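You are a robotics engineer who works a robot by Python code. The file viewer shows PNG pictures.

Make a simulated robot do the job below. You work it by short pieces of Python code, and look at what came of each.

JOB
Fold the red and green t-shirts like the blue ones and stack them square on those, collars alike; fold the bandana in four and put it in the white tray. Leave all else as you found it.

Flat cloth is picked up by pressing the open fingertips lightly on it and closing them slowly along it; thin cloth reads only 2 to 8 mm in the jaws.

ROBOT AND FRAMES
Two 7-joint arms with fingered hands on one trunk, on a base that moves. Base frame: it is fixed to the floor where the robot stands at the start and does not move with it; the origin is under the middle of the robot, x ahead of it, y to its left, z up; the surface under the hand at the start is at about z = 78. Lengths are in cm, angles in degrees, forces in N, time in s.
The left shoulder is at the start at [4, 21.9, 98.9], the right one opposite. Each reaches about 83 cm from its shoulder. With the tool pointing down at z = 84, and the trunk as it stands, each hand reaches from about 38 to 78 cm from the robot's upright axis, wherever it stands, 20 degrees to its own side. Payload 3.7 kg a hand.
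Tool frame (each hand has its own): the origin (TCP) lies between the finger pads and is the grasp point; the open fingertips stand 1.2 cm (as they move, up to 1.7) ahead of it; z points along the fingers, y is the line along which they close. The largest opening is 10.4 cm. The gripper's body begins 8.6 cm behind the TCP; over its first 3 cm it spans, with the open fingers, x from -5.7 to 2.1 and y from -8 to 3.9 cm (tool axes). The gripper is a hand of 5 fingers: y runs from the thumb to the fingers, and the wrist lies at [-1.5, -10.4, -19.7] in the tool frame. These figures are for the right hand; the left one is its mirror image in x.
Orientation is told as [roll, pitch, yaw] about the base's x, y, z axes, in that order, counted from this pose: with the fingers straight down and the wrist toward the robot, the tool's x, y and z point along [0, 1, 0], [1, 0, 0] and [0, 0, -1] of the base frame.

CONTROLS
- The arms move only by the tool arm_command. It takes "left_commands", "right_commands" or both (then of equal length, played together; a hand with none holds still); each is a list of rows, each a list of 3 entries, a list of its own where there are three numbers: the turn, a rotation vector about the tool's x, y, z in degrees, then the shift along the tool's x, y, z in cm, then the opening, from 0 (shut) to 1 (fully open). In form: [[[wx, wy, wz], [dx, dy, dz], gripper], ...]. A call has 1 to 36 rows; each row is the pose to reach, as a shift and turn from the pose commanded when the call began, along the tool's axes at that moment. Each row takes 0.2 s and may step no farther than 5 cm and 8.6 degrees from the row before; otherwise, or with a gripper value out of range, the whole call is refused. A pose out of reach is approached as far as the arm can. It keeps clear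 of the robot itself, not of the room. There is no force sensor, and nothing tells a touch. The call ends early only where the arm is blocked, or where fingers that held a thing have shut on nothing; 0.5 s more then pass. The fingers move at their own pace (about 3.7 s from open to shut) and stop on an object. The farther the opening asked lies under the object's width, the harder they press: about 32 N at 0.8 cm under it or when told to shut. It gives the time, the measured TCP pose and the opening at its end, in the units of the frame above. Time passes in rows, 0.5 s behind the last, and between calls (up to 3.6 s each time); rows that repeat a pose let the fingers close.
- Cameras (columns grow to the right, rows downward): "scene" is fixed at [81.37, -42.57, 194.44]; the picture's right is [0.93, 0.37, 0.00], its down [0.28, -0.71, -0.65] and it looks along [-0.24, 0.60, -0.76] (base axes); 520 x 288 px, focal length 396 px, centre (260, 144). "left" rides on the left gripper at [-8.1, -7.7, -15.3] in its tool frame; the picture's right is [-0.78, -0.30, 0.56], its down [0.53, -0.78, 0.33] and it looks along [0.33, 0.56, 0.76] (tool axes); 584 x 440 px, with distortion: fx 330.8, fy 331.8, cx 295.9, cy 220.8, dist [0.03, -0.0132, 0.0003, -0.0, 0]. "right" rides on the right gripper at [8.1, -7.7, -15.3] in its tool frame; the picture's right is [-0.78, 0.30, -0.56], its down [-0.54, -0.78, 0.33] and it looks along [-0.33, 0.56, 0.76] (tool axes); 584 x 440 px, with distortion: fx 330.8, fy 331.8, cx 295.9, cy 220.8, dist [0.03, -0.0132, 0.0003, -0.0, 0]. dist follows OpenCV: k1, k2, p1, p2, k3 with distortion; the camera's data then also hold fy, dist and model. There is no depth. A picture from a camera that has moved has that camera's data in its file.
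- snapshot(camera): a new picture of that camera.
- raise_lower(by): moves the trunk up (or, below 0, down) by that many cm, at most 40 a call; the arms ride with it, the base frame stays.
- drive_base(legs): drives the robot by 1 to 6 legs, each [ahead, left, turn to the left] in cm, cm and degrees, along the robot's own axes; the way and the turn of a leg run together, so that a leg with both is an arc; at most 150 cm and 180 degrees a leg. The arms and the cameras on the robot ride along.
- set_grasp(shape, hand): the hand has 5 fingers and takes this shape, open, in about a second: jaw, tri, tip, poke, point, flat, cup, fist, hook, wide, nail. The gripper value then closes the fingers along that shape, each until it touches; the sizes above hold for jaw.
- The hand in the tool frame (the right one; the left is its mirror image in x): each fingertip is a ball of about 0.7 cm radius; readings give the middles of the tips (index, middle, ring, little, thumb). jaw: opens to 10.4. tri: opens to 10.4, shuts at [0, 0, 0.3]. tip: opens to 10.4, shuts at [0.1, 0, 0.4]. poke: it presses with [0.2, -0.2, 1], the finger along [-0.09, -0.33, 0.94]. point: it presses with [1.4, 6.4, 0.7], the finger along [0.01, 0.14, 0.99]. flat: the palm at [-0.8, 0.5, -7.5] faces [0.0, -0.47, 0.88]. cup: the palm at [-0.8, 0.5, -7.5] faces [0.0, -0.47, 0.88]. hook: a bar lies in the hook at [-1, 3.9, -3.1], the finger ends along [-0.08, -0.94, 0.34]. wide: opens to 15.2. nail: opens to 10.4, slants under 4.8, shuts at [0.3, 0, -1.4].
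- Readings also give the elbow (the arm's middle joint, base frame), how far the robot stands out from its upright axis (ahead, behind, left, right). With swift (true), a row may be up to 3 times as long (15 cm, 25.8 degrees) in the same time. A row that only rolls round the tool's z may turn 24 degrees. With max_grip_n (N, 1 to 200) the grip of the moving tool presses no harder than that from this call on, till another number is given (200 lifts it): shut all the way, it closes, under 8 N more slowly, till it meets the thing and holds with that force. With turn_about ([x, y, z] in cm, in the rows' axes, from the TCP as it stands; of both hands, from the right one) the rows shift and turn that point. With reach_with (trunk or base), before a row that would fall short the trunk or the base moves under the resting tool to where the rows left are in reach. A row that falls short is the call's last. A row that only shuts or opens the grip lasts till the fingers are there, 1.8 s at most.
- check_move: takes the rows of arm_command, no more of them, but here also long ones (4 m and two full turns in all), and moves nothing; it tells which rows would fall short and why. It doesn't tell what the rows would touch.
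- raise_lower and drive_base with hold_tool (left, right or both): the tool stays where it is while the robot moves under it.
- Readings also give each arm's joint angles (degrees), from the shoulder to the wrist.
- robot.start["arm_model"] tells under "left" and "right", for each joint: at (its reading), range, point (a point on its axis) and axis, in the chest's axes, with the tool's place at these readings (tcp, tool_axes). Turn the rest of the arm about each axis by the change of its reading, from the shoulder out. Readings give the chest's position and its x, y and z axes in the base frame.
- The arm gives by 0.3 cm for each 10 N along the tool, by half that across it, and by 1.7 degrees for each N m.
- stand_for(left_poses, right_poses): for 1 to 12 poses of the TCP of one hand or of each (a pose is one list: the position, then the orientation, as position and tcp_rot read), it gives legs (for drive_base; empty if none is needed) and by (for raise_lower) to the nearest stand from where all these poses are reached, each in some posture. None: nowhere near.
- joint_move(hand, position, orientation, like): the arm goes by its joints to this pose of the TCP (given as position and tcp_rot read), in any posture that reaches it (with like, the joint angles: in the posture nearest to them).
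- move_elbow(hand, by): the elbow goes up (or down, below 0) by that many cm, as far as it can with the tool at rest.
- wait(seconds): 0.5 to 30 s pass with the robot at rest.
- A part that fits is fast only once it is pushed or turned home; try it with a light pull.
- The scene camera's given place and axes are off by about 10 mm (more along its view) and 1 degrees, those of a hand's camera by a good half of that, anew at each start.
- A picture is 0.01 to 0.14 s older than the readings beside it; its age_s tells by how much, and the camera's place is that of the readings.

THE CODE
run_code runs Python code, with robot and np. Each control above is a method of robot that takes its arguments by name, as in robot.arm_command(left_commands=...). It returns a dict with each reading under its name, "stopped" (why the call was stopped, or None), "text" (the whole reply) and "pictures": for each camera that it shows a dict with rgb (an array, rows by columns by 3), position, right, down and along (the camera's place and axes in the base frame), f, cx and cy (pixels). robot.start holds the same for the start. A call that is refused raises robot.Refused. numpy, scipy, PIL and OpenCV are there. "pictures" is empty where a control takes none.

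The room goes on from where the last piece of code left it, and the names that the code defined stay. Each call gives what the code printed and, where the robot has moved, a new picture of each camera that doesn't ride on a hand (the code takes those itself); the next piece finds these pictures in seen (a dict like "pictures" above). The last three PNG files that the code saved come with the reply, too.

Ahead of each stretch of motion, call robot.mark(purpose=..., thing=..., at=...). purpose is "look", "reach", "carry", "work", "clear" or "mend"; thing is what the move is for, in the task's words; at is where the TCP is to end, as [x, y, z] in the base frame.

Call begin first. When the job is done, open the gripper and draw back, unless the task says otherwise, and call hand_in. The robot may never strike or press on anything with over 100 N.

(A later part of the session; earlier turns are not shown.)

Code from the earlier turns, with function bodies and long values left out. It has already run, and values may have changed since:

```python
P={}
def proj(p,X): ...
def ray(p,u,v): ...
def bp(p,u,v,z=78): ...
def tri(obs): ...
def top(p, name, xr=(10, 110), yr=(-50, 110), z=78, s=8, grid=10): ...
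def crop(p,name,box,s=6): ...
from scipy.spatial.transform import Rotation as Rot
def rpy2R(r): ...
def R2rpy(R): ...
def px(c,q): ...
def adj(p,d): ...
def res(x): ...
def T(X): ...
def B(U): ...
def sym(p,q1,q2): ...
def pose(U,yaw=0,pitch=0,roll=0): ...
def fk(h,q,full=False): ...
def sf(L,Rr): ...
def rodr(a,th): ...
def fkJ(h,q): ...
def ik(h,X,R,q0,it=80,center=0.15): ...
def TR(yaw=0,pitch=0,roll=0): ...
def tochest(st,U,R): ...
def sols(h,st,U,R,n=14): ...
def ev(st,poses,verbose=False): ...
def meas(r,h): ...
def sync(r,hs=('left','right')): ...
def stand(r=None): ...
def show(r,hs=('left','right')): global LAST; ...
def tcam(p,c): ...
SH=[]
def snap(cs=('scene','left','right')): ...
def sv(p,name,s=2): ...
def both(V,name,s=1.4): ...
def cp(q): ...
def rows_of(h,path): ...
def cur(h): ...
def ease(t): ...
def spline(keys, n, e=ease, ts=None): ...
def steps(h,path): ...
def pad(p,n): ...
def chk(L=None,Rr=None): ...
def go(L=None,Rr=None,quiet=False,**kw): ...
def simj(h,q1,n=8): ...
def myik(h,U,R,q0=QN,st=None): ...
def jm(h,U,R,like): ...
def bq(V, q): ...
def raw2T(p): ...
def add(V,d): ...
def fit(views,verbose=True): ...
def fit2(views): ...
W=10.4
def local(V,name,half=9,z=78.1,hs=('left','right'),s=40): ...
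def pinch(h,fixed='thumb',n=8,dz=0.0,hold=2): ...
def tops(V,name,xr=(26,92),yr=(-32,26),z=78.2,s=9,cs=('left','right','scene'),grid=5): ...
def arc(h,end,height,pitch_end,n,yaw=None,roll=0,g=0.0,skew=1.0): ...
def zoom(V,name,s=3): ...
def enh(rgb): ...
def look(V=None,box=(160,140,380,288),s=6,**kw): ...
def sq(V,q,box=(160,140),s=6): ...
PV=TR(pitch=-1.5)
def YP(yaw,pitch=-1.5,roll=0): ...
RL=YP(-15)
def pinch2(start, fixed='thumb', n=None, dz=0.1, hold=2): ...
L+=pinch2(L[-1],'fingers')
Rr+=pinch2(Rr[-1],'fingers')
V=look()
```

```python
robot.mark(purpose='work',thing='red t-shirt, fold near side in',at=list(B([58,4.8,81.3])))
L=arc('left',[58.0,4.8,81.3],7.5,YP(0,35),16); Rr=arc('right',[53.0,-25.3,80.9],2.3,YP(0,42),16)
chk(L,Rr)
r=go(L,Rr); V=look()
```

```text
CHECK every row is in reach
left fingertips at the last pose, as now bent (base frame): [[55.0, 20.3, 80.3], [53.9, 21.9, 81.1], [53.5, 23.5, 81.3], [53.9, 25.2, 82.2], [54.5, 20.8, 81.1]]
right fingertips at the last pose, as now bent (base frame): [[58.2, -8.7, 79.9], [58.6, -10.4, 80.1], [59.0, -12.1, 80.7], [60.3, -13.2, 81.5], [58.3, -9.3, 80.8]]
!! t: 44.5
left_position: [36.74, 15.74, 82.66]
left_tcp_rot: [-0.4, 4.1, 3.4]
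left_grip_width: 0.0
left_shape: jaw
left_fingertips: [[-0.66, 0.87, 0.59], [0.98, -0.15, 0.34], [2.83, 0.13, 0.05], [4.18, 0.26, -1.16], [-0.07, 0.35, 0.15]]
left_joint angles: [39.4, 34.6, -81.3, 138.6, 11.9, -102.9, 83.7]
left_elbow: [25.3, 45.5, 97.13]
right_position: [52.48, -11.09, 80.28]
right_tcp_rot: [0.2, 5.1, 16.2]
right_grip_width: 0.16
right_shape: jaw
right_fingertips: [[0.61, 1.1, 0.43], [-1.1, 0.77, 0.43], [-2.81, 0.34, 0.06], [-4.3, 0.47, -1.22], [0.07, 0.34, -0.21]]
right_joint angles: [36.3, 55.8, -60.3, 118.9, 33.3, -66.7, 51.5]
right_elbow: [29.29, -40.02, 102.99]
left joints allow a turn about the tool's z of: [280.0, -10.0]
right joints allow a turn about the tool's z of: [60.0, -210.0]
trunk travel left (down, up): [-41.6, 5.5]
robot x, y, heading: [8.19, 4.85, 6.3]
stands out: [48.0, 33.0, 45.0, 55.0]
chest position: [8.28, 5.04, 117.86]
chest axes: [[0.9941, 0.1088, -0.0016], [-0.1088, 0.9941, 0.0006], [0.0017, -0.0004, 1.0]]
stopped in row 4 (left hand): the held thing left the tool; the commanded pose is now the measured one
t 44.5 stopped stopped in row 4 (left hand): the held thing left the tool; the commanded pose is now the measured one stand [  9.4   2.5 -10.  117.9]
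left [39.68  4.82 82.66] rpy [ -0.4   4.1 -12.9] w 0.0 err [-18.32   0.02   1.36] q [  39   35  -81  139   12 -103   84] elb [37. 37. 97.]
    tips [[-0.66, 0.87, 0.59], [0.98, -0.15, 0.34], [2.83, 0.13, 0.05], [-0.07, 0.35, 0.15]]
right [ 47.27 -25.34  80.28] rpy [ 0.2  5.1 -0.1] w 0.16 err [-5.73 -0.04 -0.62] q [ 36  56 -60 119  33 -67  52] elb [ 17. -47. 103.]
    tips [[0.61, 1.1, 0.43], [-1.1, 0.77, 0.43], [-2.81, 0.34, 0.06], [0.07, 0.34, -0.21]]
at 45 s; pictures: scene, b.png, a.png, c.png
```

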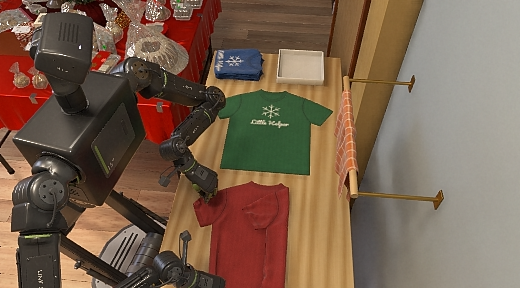

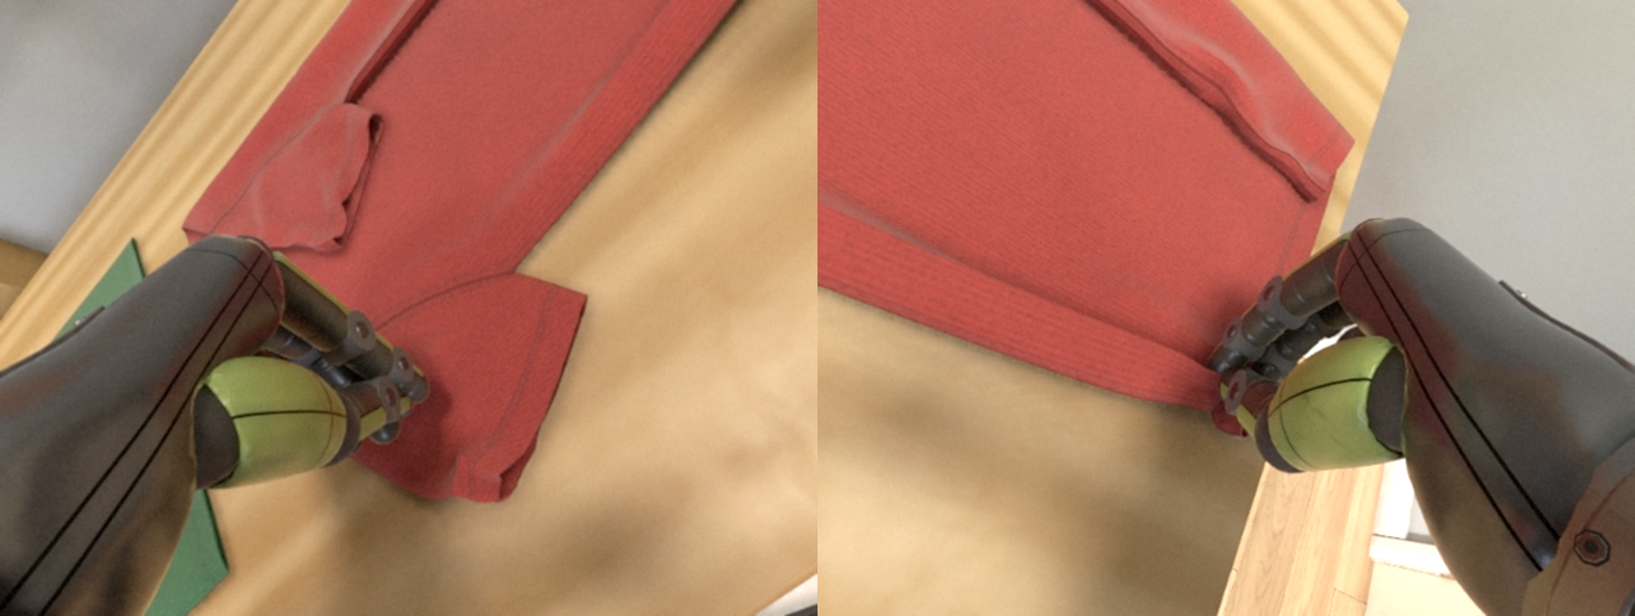

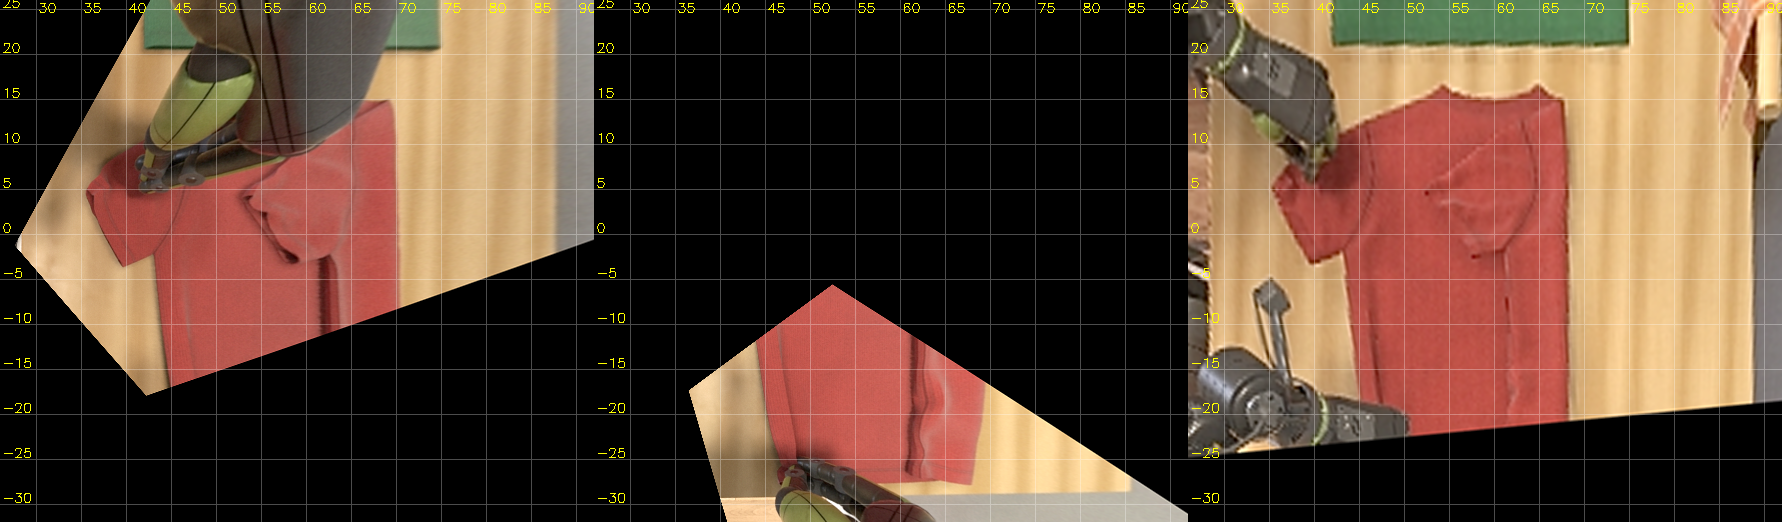

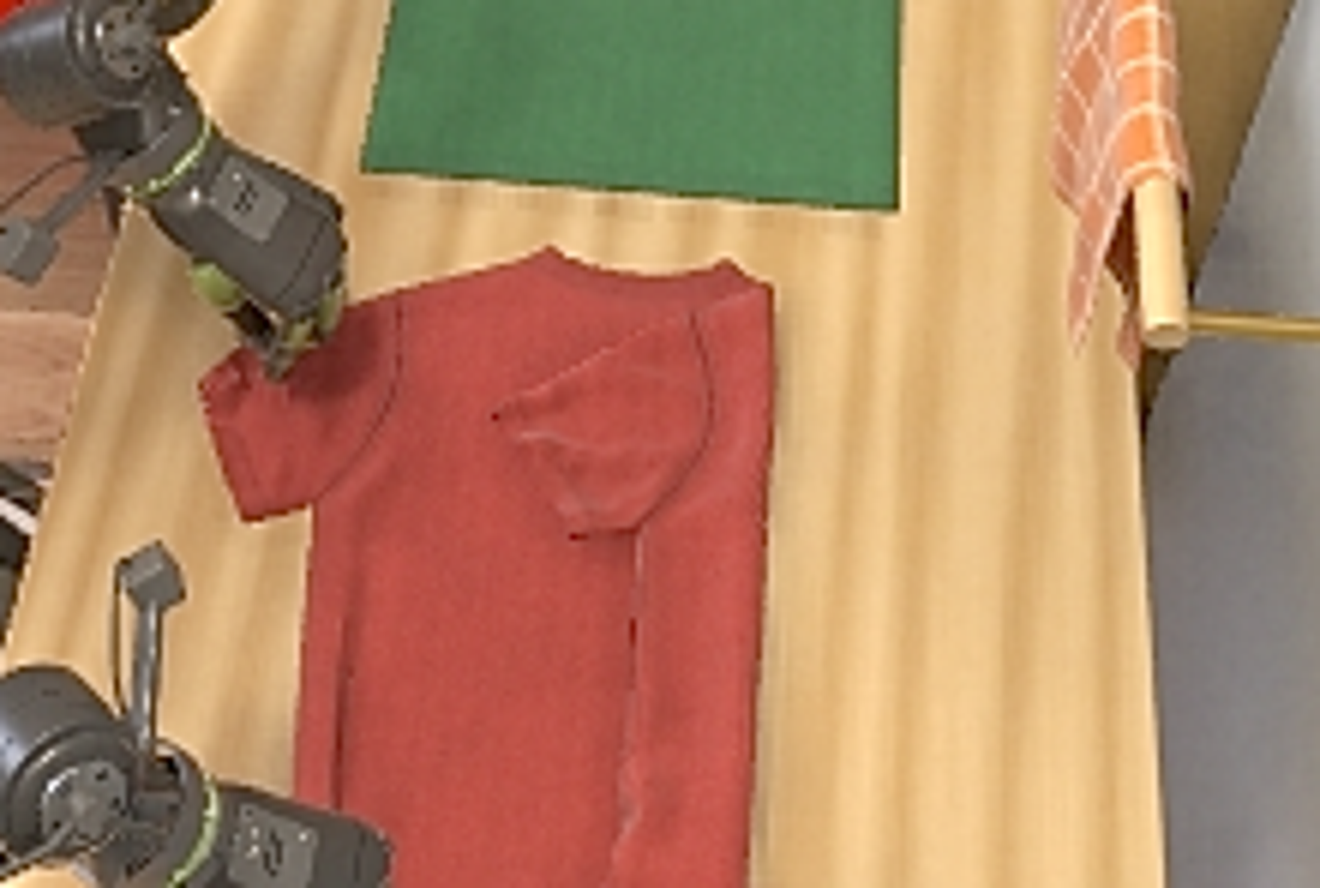

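```python
robot.mark(purpose='mend',thing='red t-shirt, pinch the near sleeve anew',at=list(B([40.6,3.8,79.1])))
L=spline([cur('left'),([39.2,4.3,81.6],RL,0.34)],6,e=lambda t:t)
L+=spline([L[-1],([39.1,4.2,78.95],RL,0.34)],4)
L+=pinch2(L[-1],'fingers',dz=0.05)
r=go(L,None); V=look(); zoom({c:dict(V[c],rgb=enh(V[c]['rgb'])) for c in V},'b.png')
```

```text
t 48.9 stopped None stand [  9.3   2.5  -9.9 117.8]
left [40.72  3.8  79.22] rpy [  0.1  -1.9 -15. ] w 0.61 err [0.04 0.02 0.22] q [ 38  35 -88 133   0 -95  84] elb [36. 37. 96.]
    tips [[-0.65, 1.3, 0.4], [1.06, 0.83, 0.18], [2.79, 0.6, -0.02], [-0.2, 0.13, -0.11]]
at 49 s; pictures: scene, a.png, c.png, b.png
```

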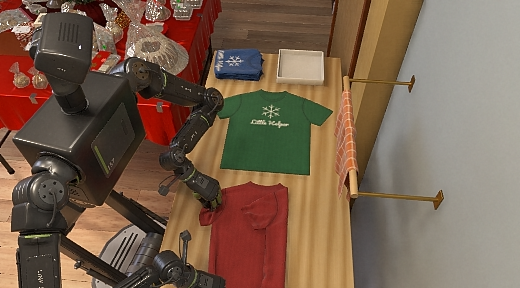

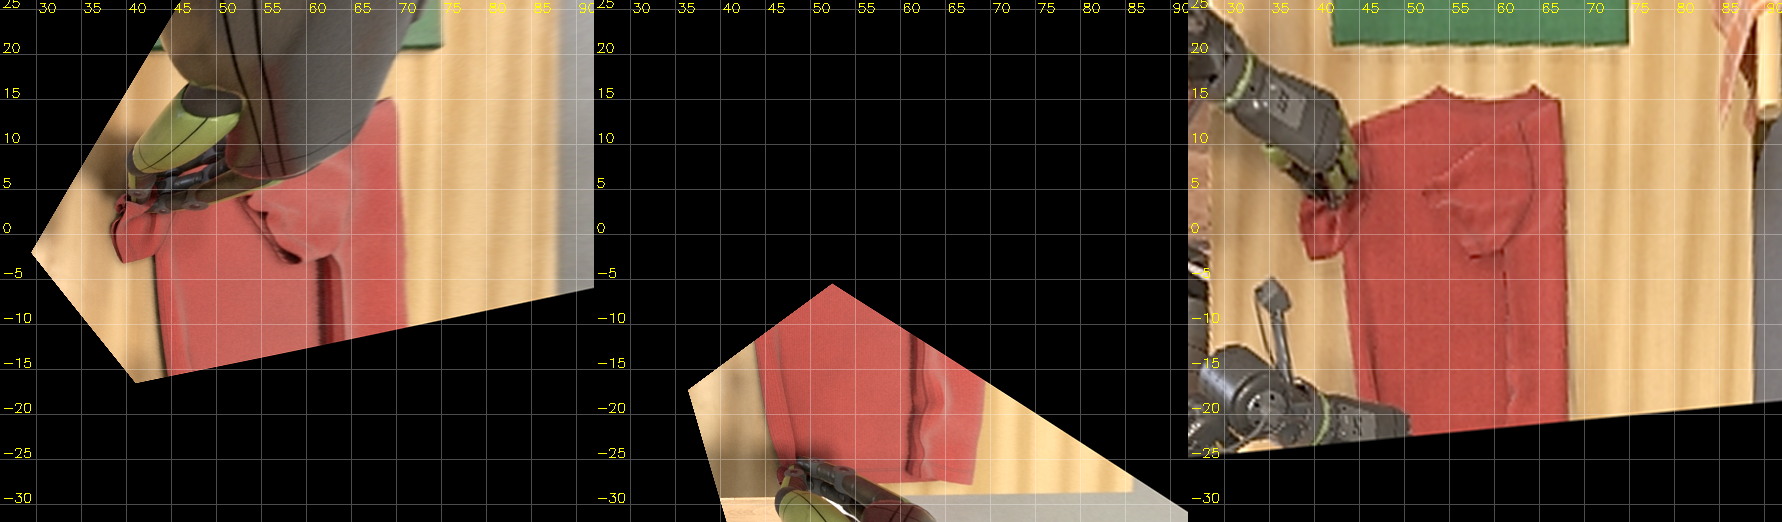

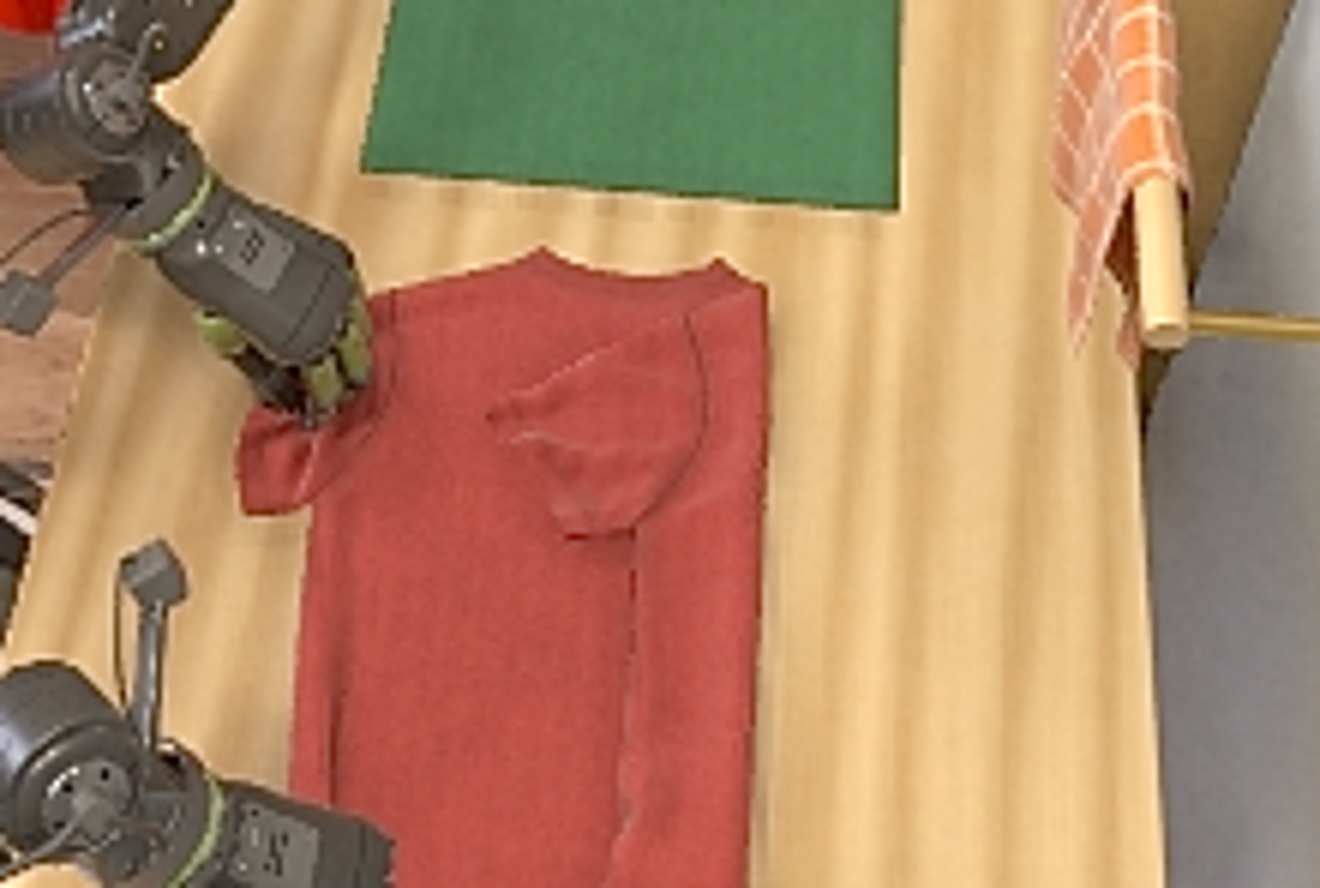

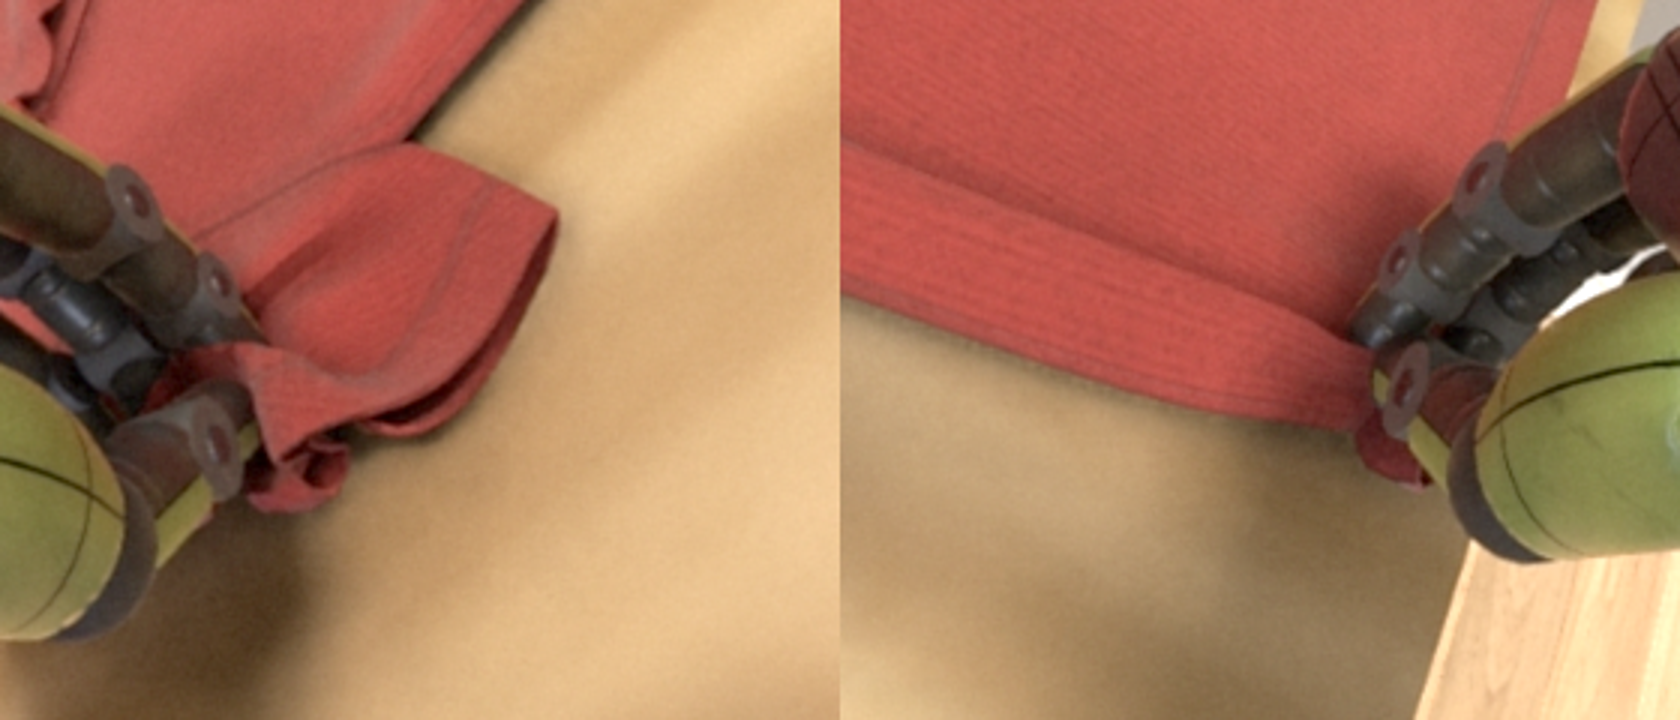

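```python
robot.mark(purpose='work',thing='red t-shirt, fold near side in',at=list(B([55.2,3.8,81.3])))
L=arc('left',[55.2,3.8,81.4],6.3,YP(0,40),15); Rr=arc('right',[53.0,-25.3,80.9],1.9,YP(0,45),15)
chk(L,Rr)
r=go(L,Rr); V=look()
```

```text
CHECK every row is in reach
left fingertips at the last pose, as now bent (base frame): [[52.8, 18.5, 80.4], [52.1, 20.3, 80.8], [51.6, 21.9, 81.1], [52.0, 23.6, 81.9], [52.1, 18.9, 81.5]]
right fingertips at the last pose, as now bent (base frame): [[58.2, -8.7, 79.9], [58.5, -10.4, 80.1], [58.9, -12.1, 80.7], [60.3, -13.2, 81.4], [58.3, -9.3, 80.9]]
t 53.0 stopped None stand [  9.5   2.6 -10.  117.9]
left [55.22  3.8  81.48] rpy [-0.1 39.7 -0.1] w 0.48 err [ 0.02 -0.    0.08] q [ 54  22 -60  83  57 -99  59] elb [ 43.  30. 101.]
    tips [[-0.92, 1.25, 0.37], [1.07, 0.84, 0.13], [2.71, 0.52, 0.03], [-0.29, 0.06, -0.16]]
right [ 52.94 -25.28  80.92] rpy [-0.1 44.8  0. ] w 0.13 err [-0.06  0.02  0.02] q [ 59  28 -64  68  64 -96  24] elb [ 32. -37. 104.]
    tips [[0.69, 0.96, 0.42], [-1.13, 0.92, 0.31], [-2.81, 0.15, 0.03], [0.02, 0.49, -0.2]]
at 53 s; pictures: scene, b.png, a.png, c.png
```

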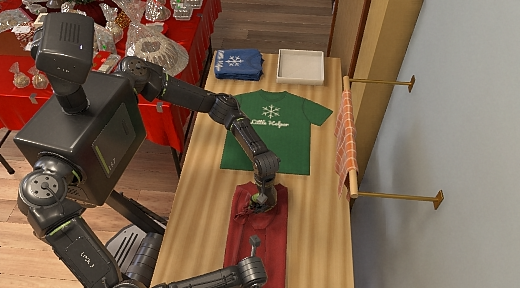

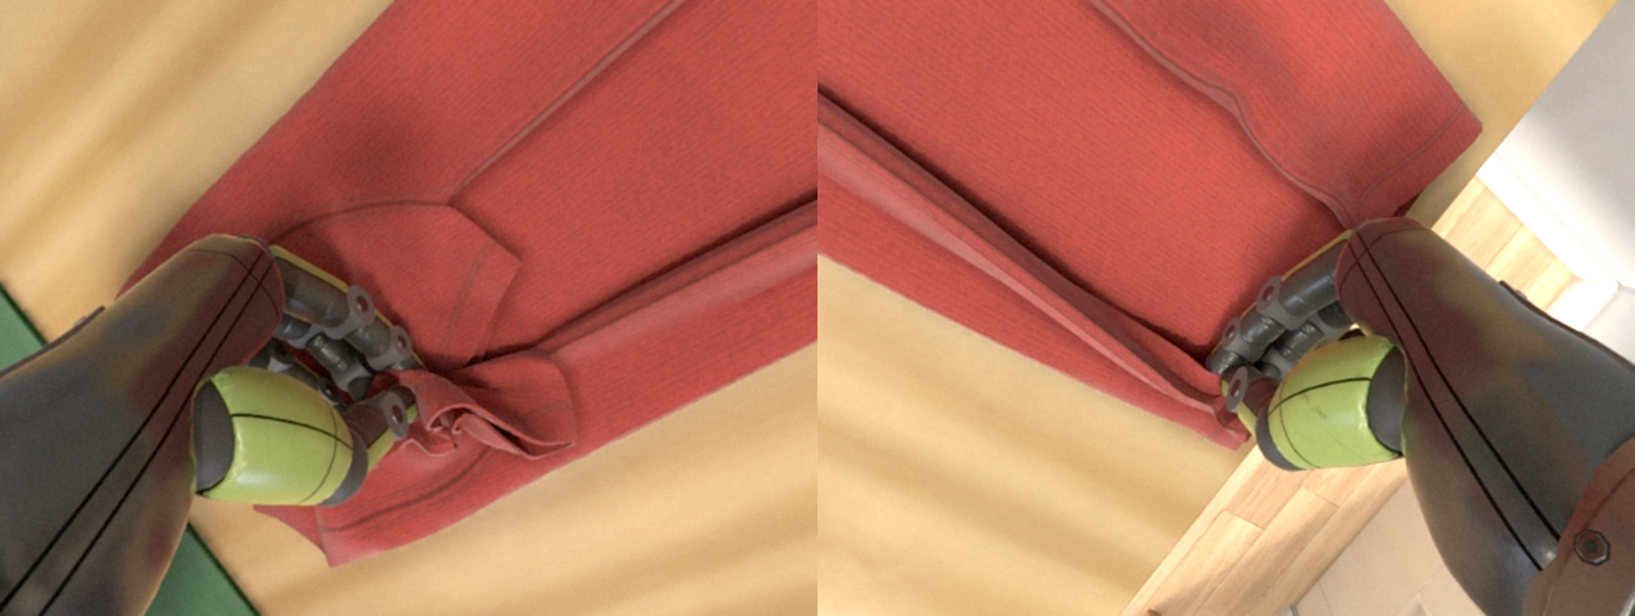

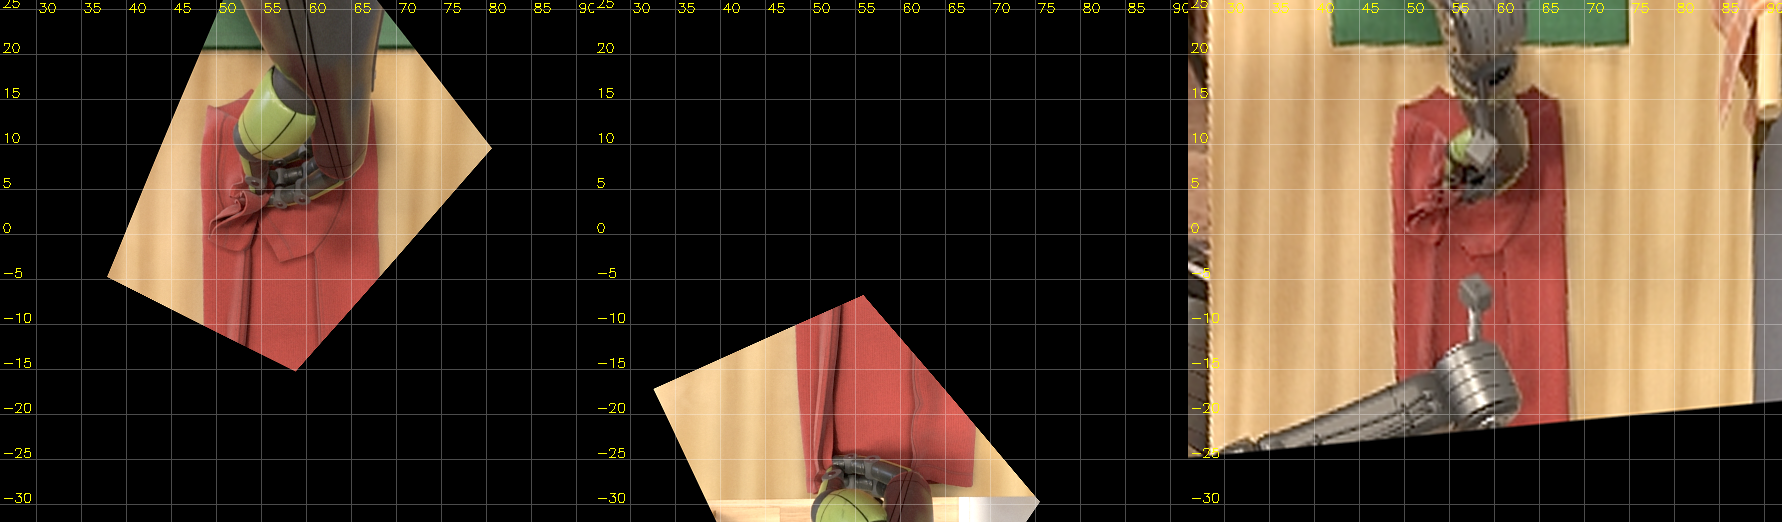

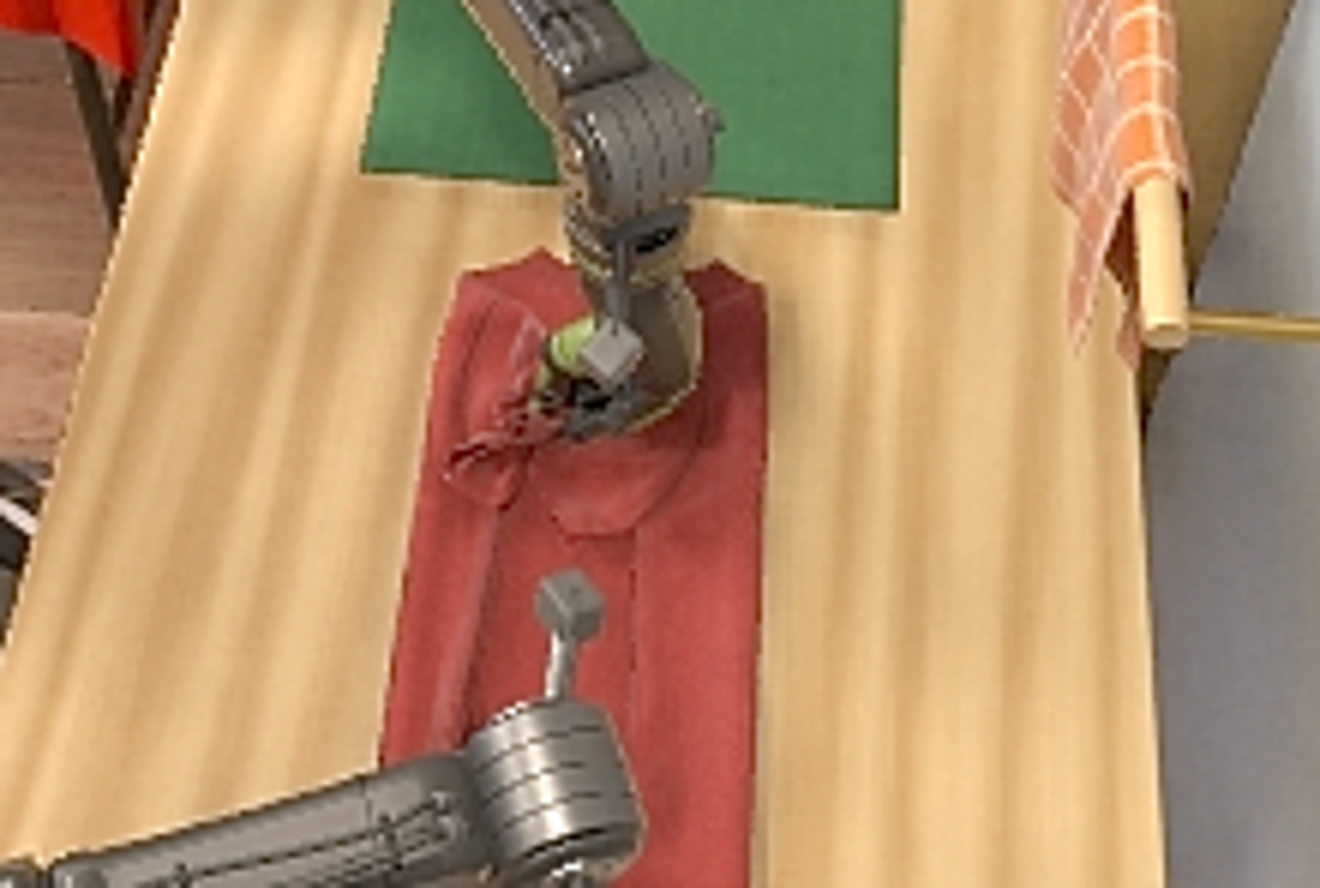

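```python
robot.mark(purpose='clear',thing='red t-shirt, near side',at=list(B([57.5,3.5,84])))
L=spline([cur('left'),([57.6,3.8,81.6],YP(0,50),0)],3)
Rr=spline([cur('right'),([54.8,-25.3,81.0],YP(0,55),0)],3)
L+=spline([L[-1],([58.2,3.8,82.3],YP(0,50),0.27)],6,e=lambda t:t)
Rr+=spline([Rr[-1],([55.4,-25.3,81.8],YP(0,55),0.27)],6,e=lambda t:t)
L+=spline([L[-1],([59.8,3.8,83.6],YP(0,38),0.27),([57,3,86],YP(0,5),0.27)],8)
Rr+=spline([Rr[-1],([57,-25.3,82.8],YP(0,42),0.27),([55.5,-25,85],YP(0,5),0.27)],8)
chk(L,Rr)
r=go(L,Rr); V=look()
```

```text
CHECK every row is in reach
left fingertips at the last pose, as now bent (base frame): [[55.2, 18.3, 85.6], [54.3, 20.0, 85.8], [53.5, 21.7, 86.1], [53.4, 23.1, 87.2], [54.0, 18.6, 86.2]]
right fingertips at the last pose, as now bent (base frame): [[61.0, -7.5, 84.5], [61.4, -9.3, 84.6], [61.2, -11.1, 85.0], [61.9, -12.4, 86.2], [60.7, -8.3, 85.2]]
t 56.9 stopped None stand [  9.4   2.5 -10.  117.9]
left [57.    3.02 86.12] rpy [ 0.   4.8 -0.1] w 2.82 err [-0.    0.02  0.12] q [ 54  29 -68 111  29 -96  77] elb [ 42.  33. 102.]
    tips [[-0.56, 2.16, 0.4], [1.11, 2.13, 0.37], [2.85, 2.22, 0.04], [0.04, -2.23, 0.31]]
right [ 55.47 -25.01  84.97] rpy [-0.1  5.1 -0.2] w 2.75 err [-0.03 -0.01 -0.03] q [ 49  46 -60 106  42 -72  44] elb [ 23. -44. 104.]
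    tips [[0.55, 2.08, 0.47], [-1.1, 2.1, 0.46], [-2.83, 2.06, 0.0], [-0.03, -2.17, 0.37]]
at 57 s; pictures: scene, b.png, a.png, c.png
```

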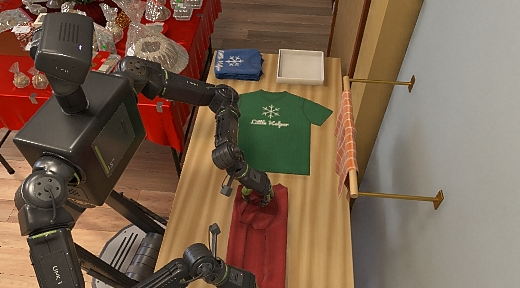

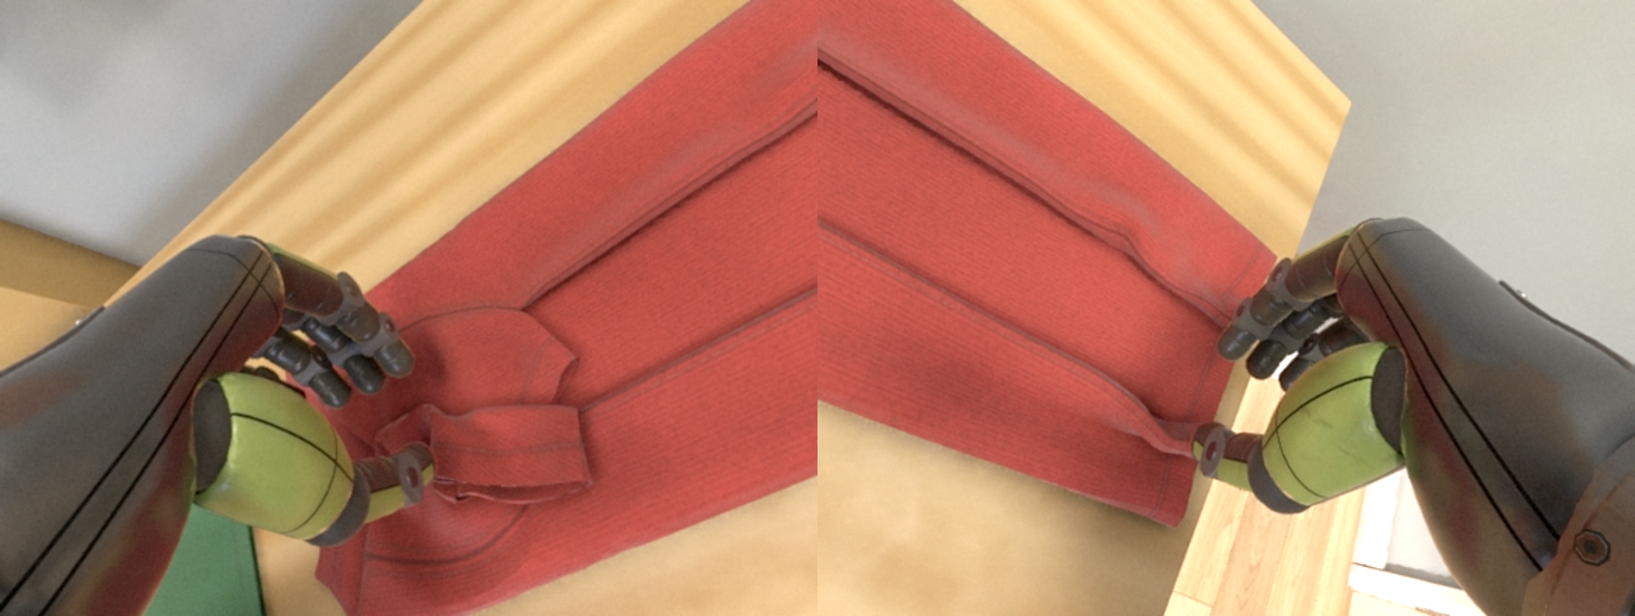

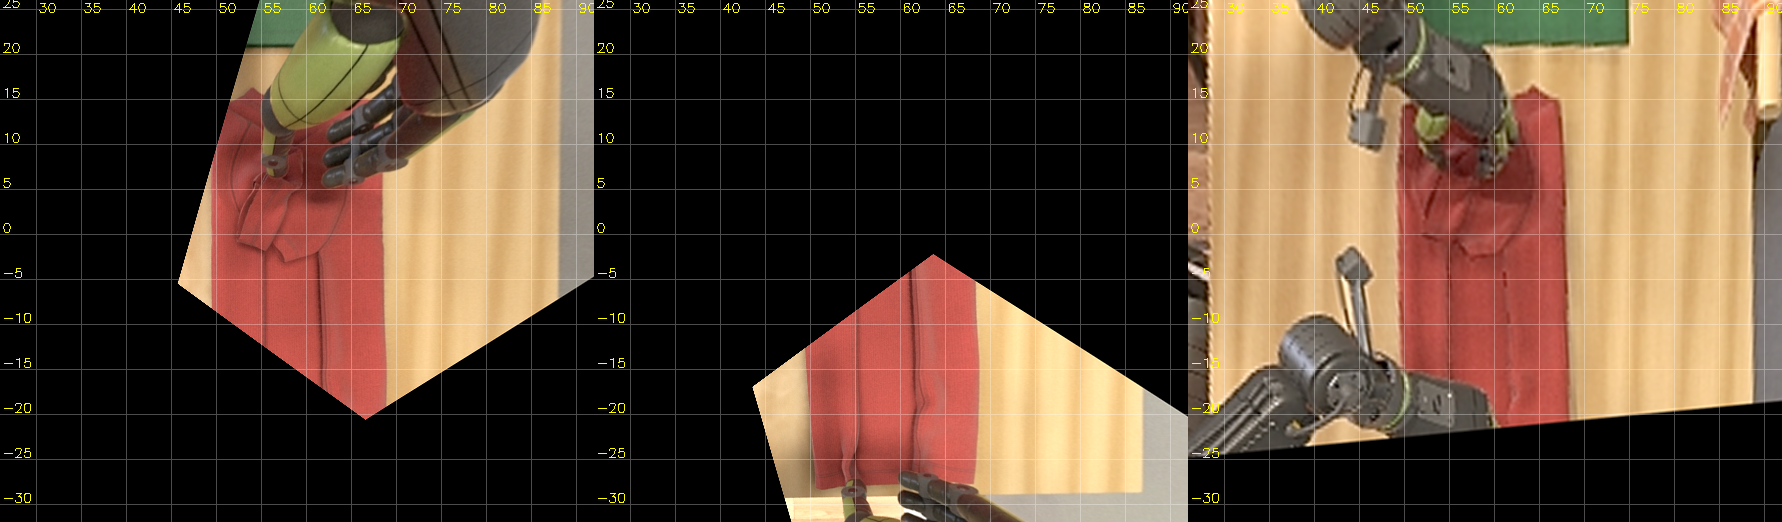

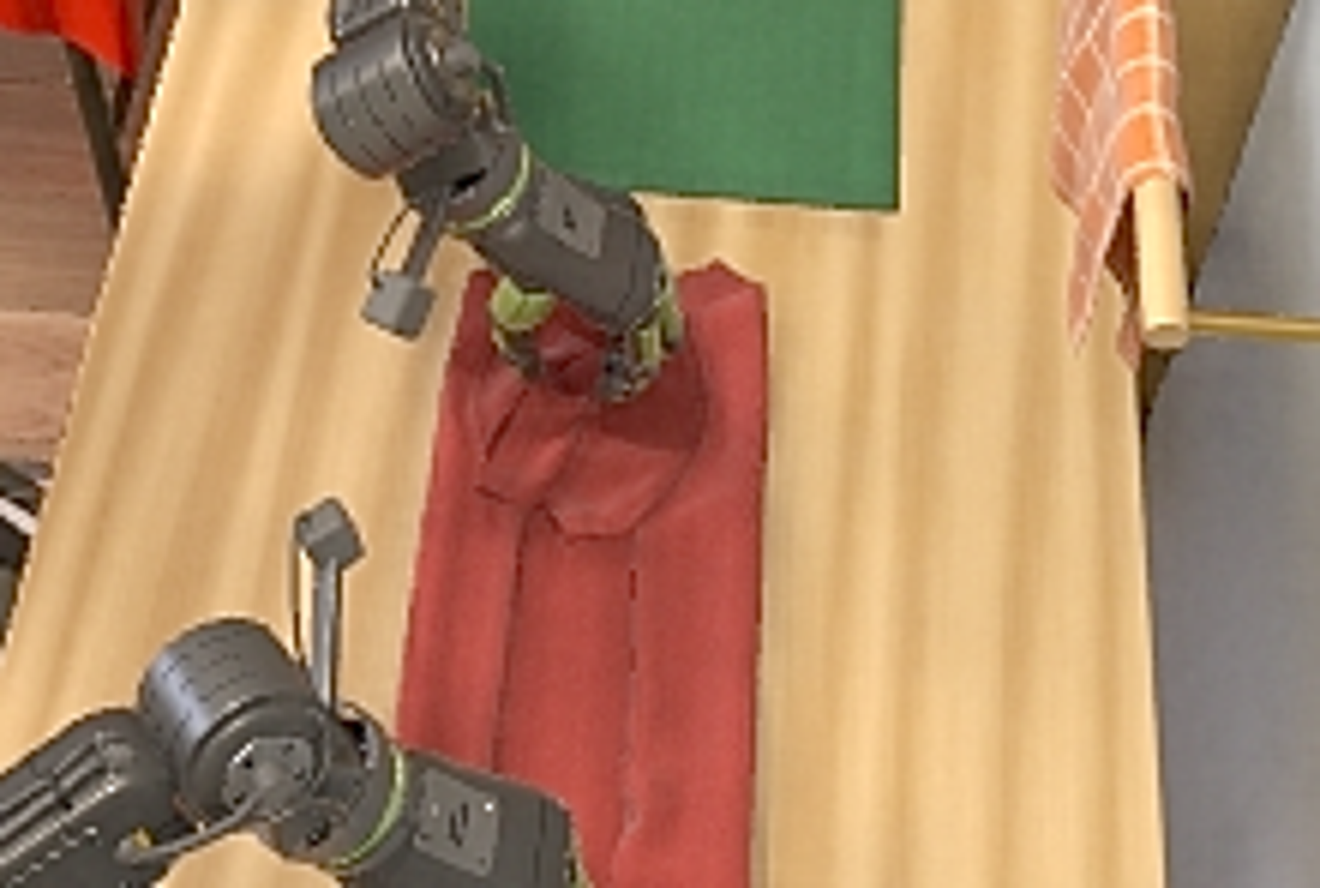

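```python
s0=tcam(P['scene'],'scene'); s1=tcam(SH[1]['scene']['raw'],'scene'); s2=V['scene']
crop(dict(s1,rgb=enh(SH[0]['scene']['rgb'])),'a.png',(0,0,240,220),6)
crop(dict(s2,rgb=enh(s2['rgb'])),'b.png',(0,0,240,220),6)
crop(dict(s0,rgb=enh(s0['rgb'])),'c.png',(0,0,240,220),6)
```

```text
at 57 s; pictures: a.png, b.png, c.png
```

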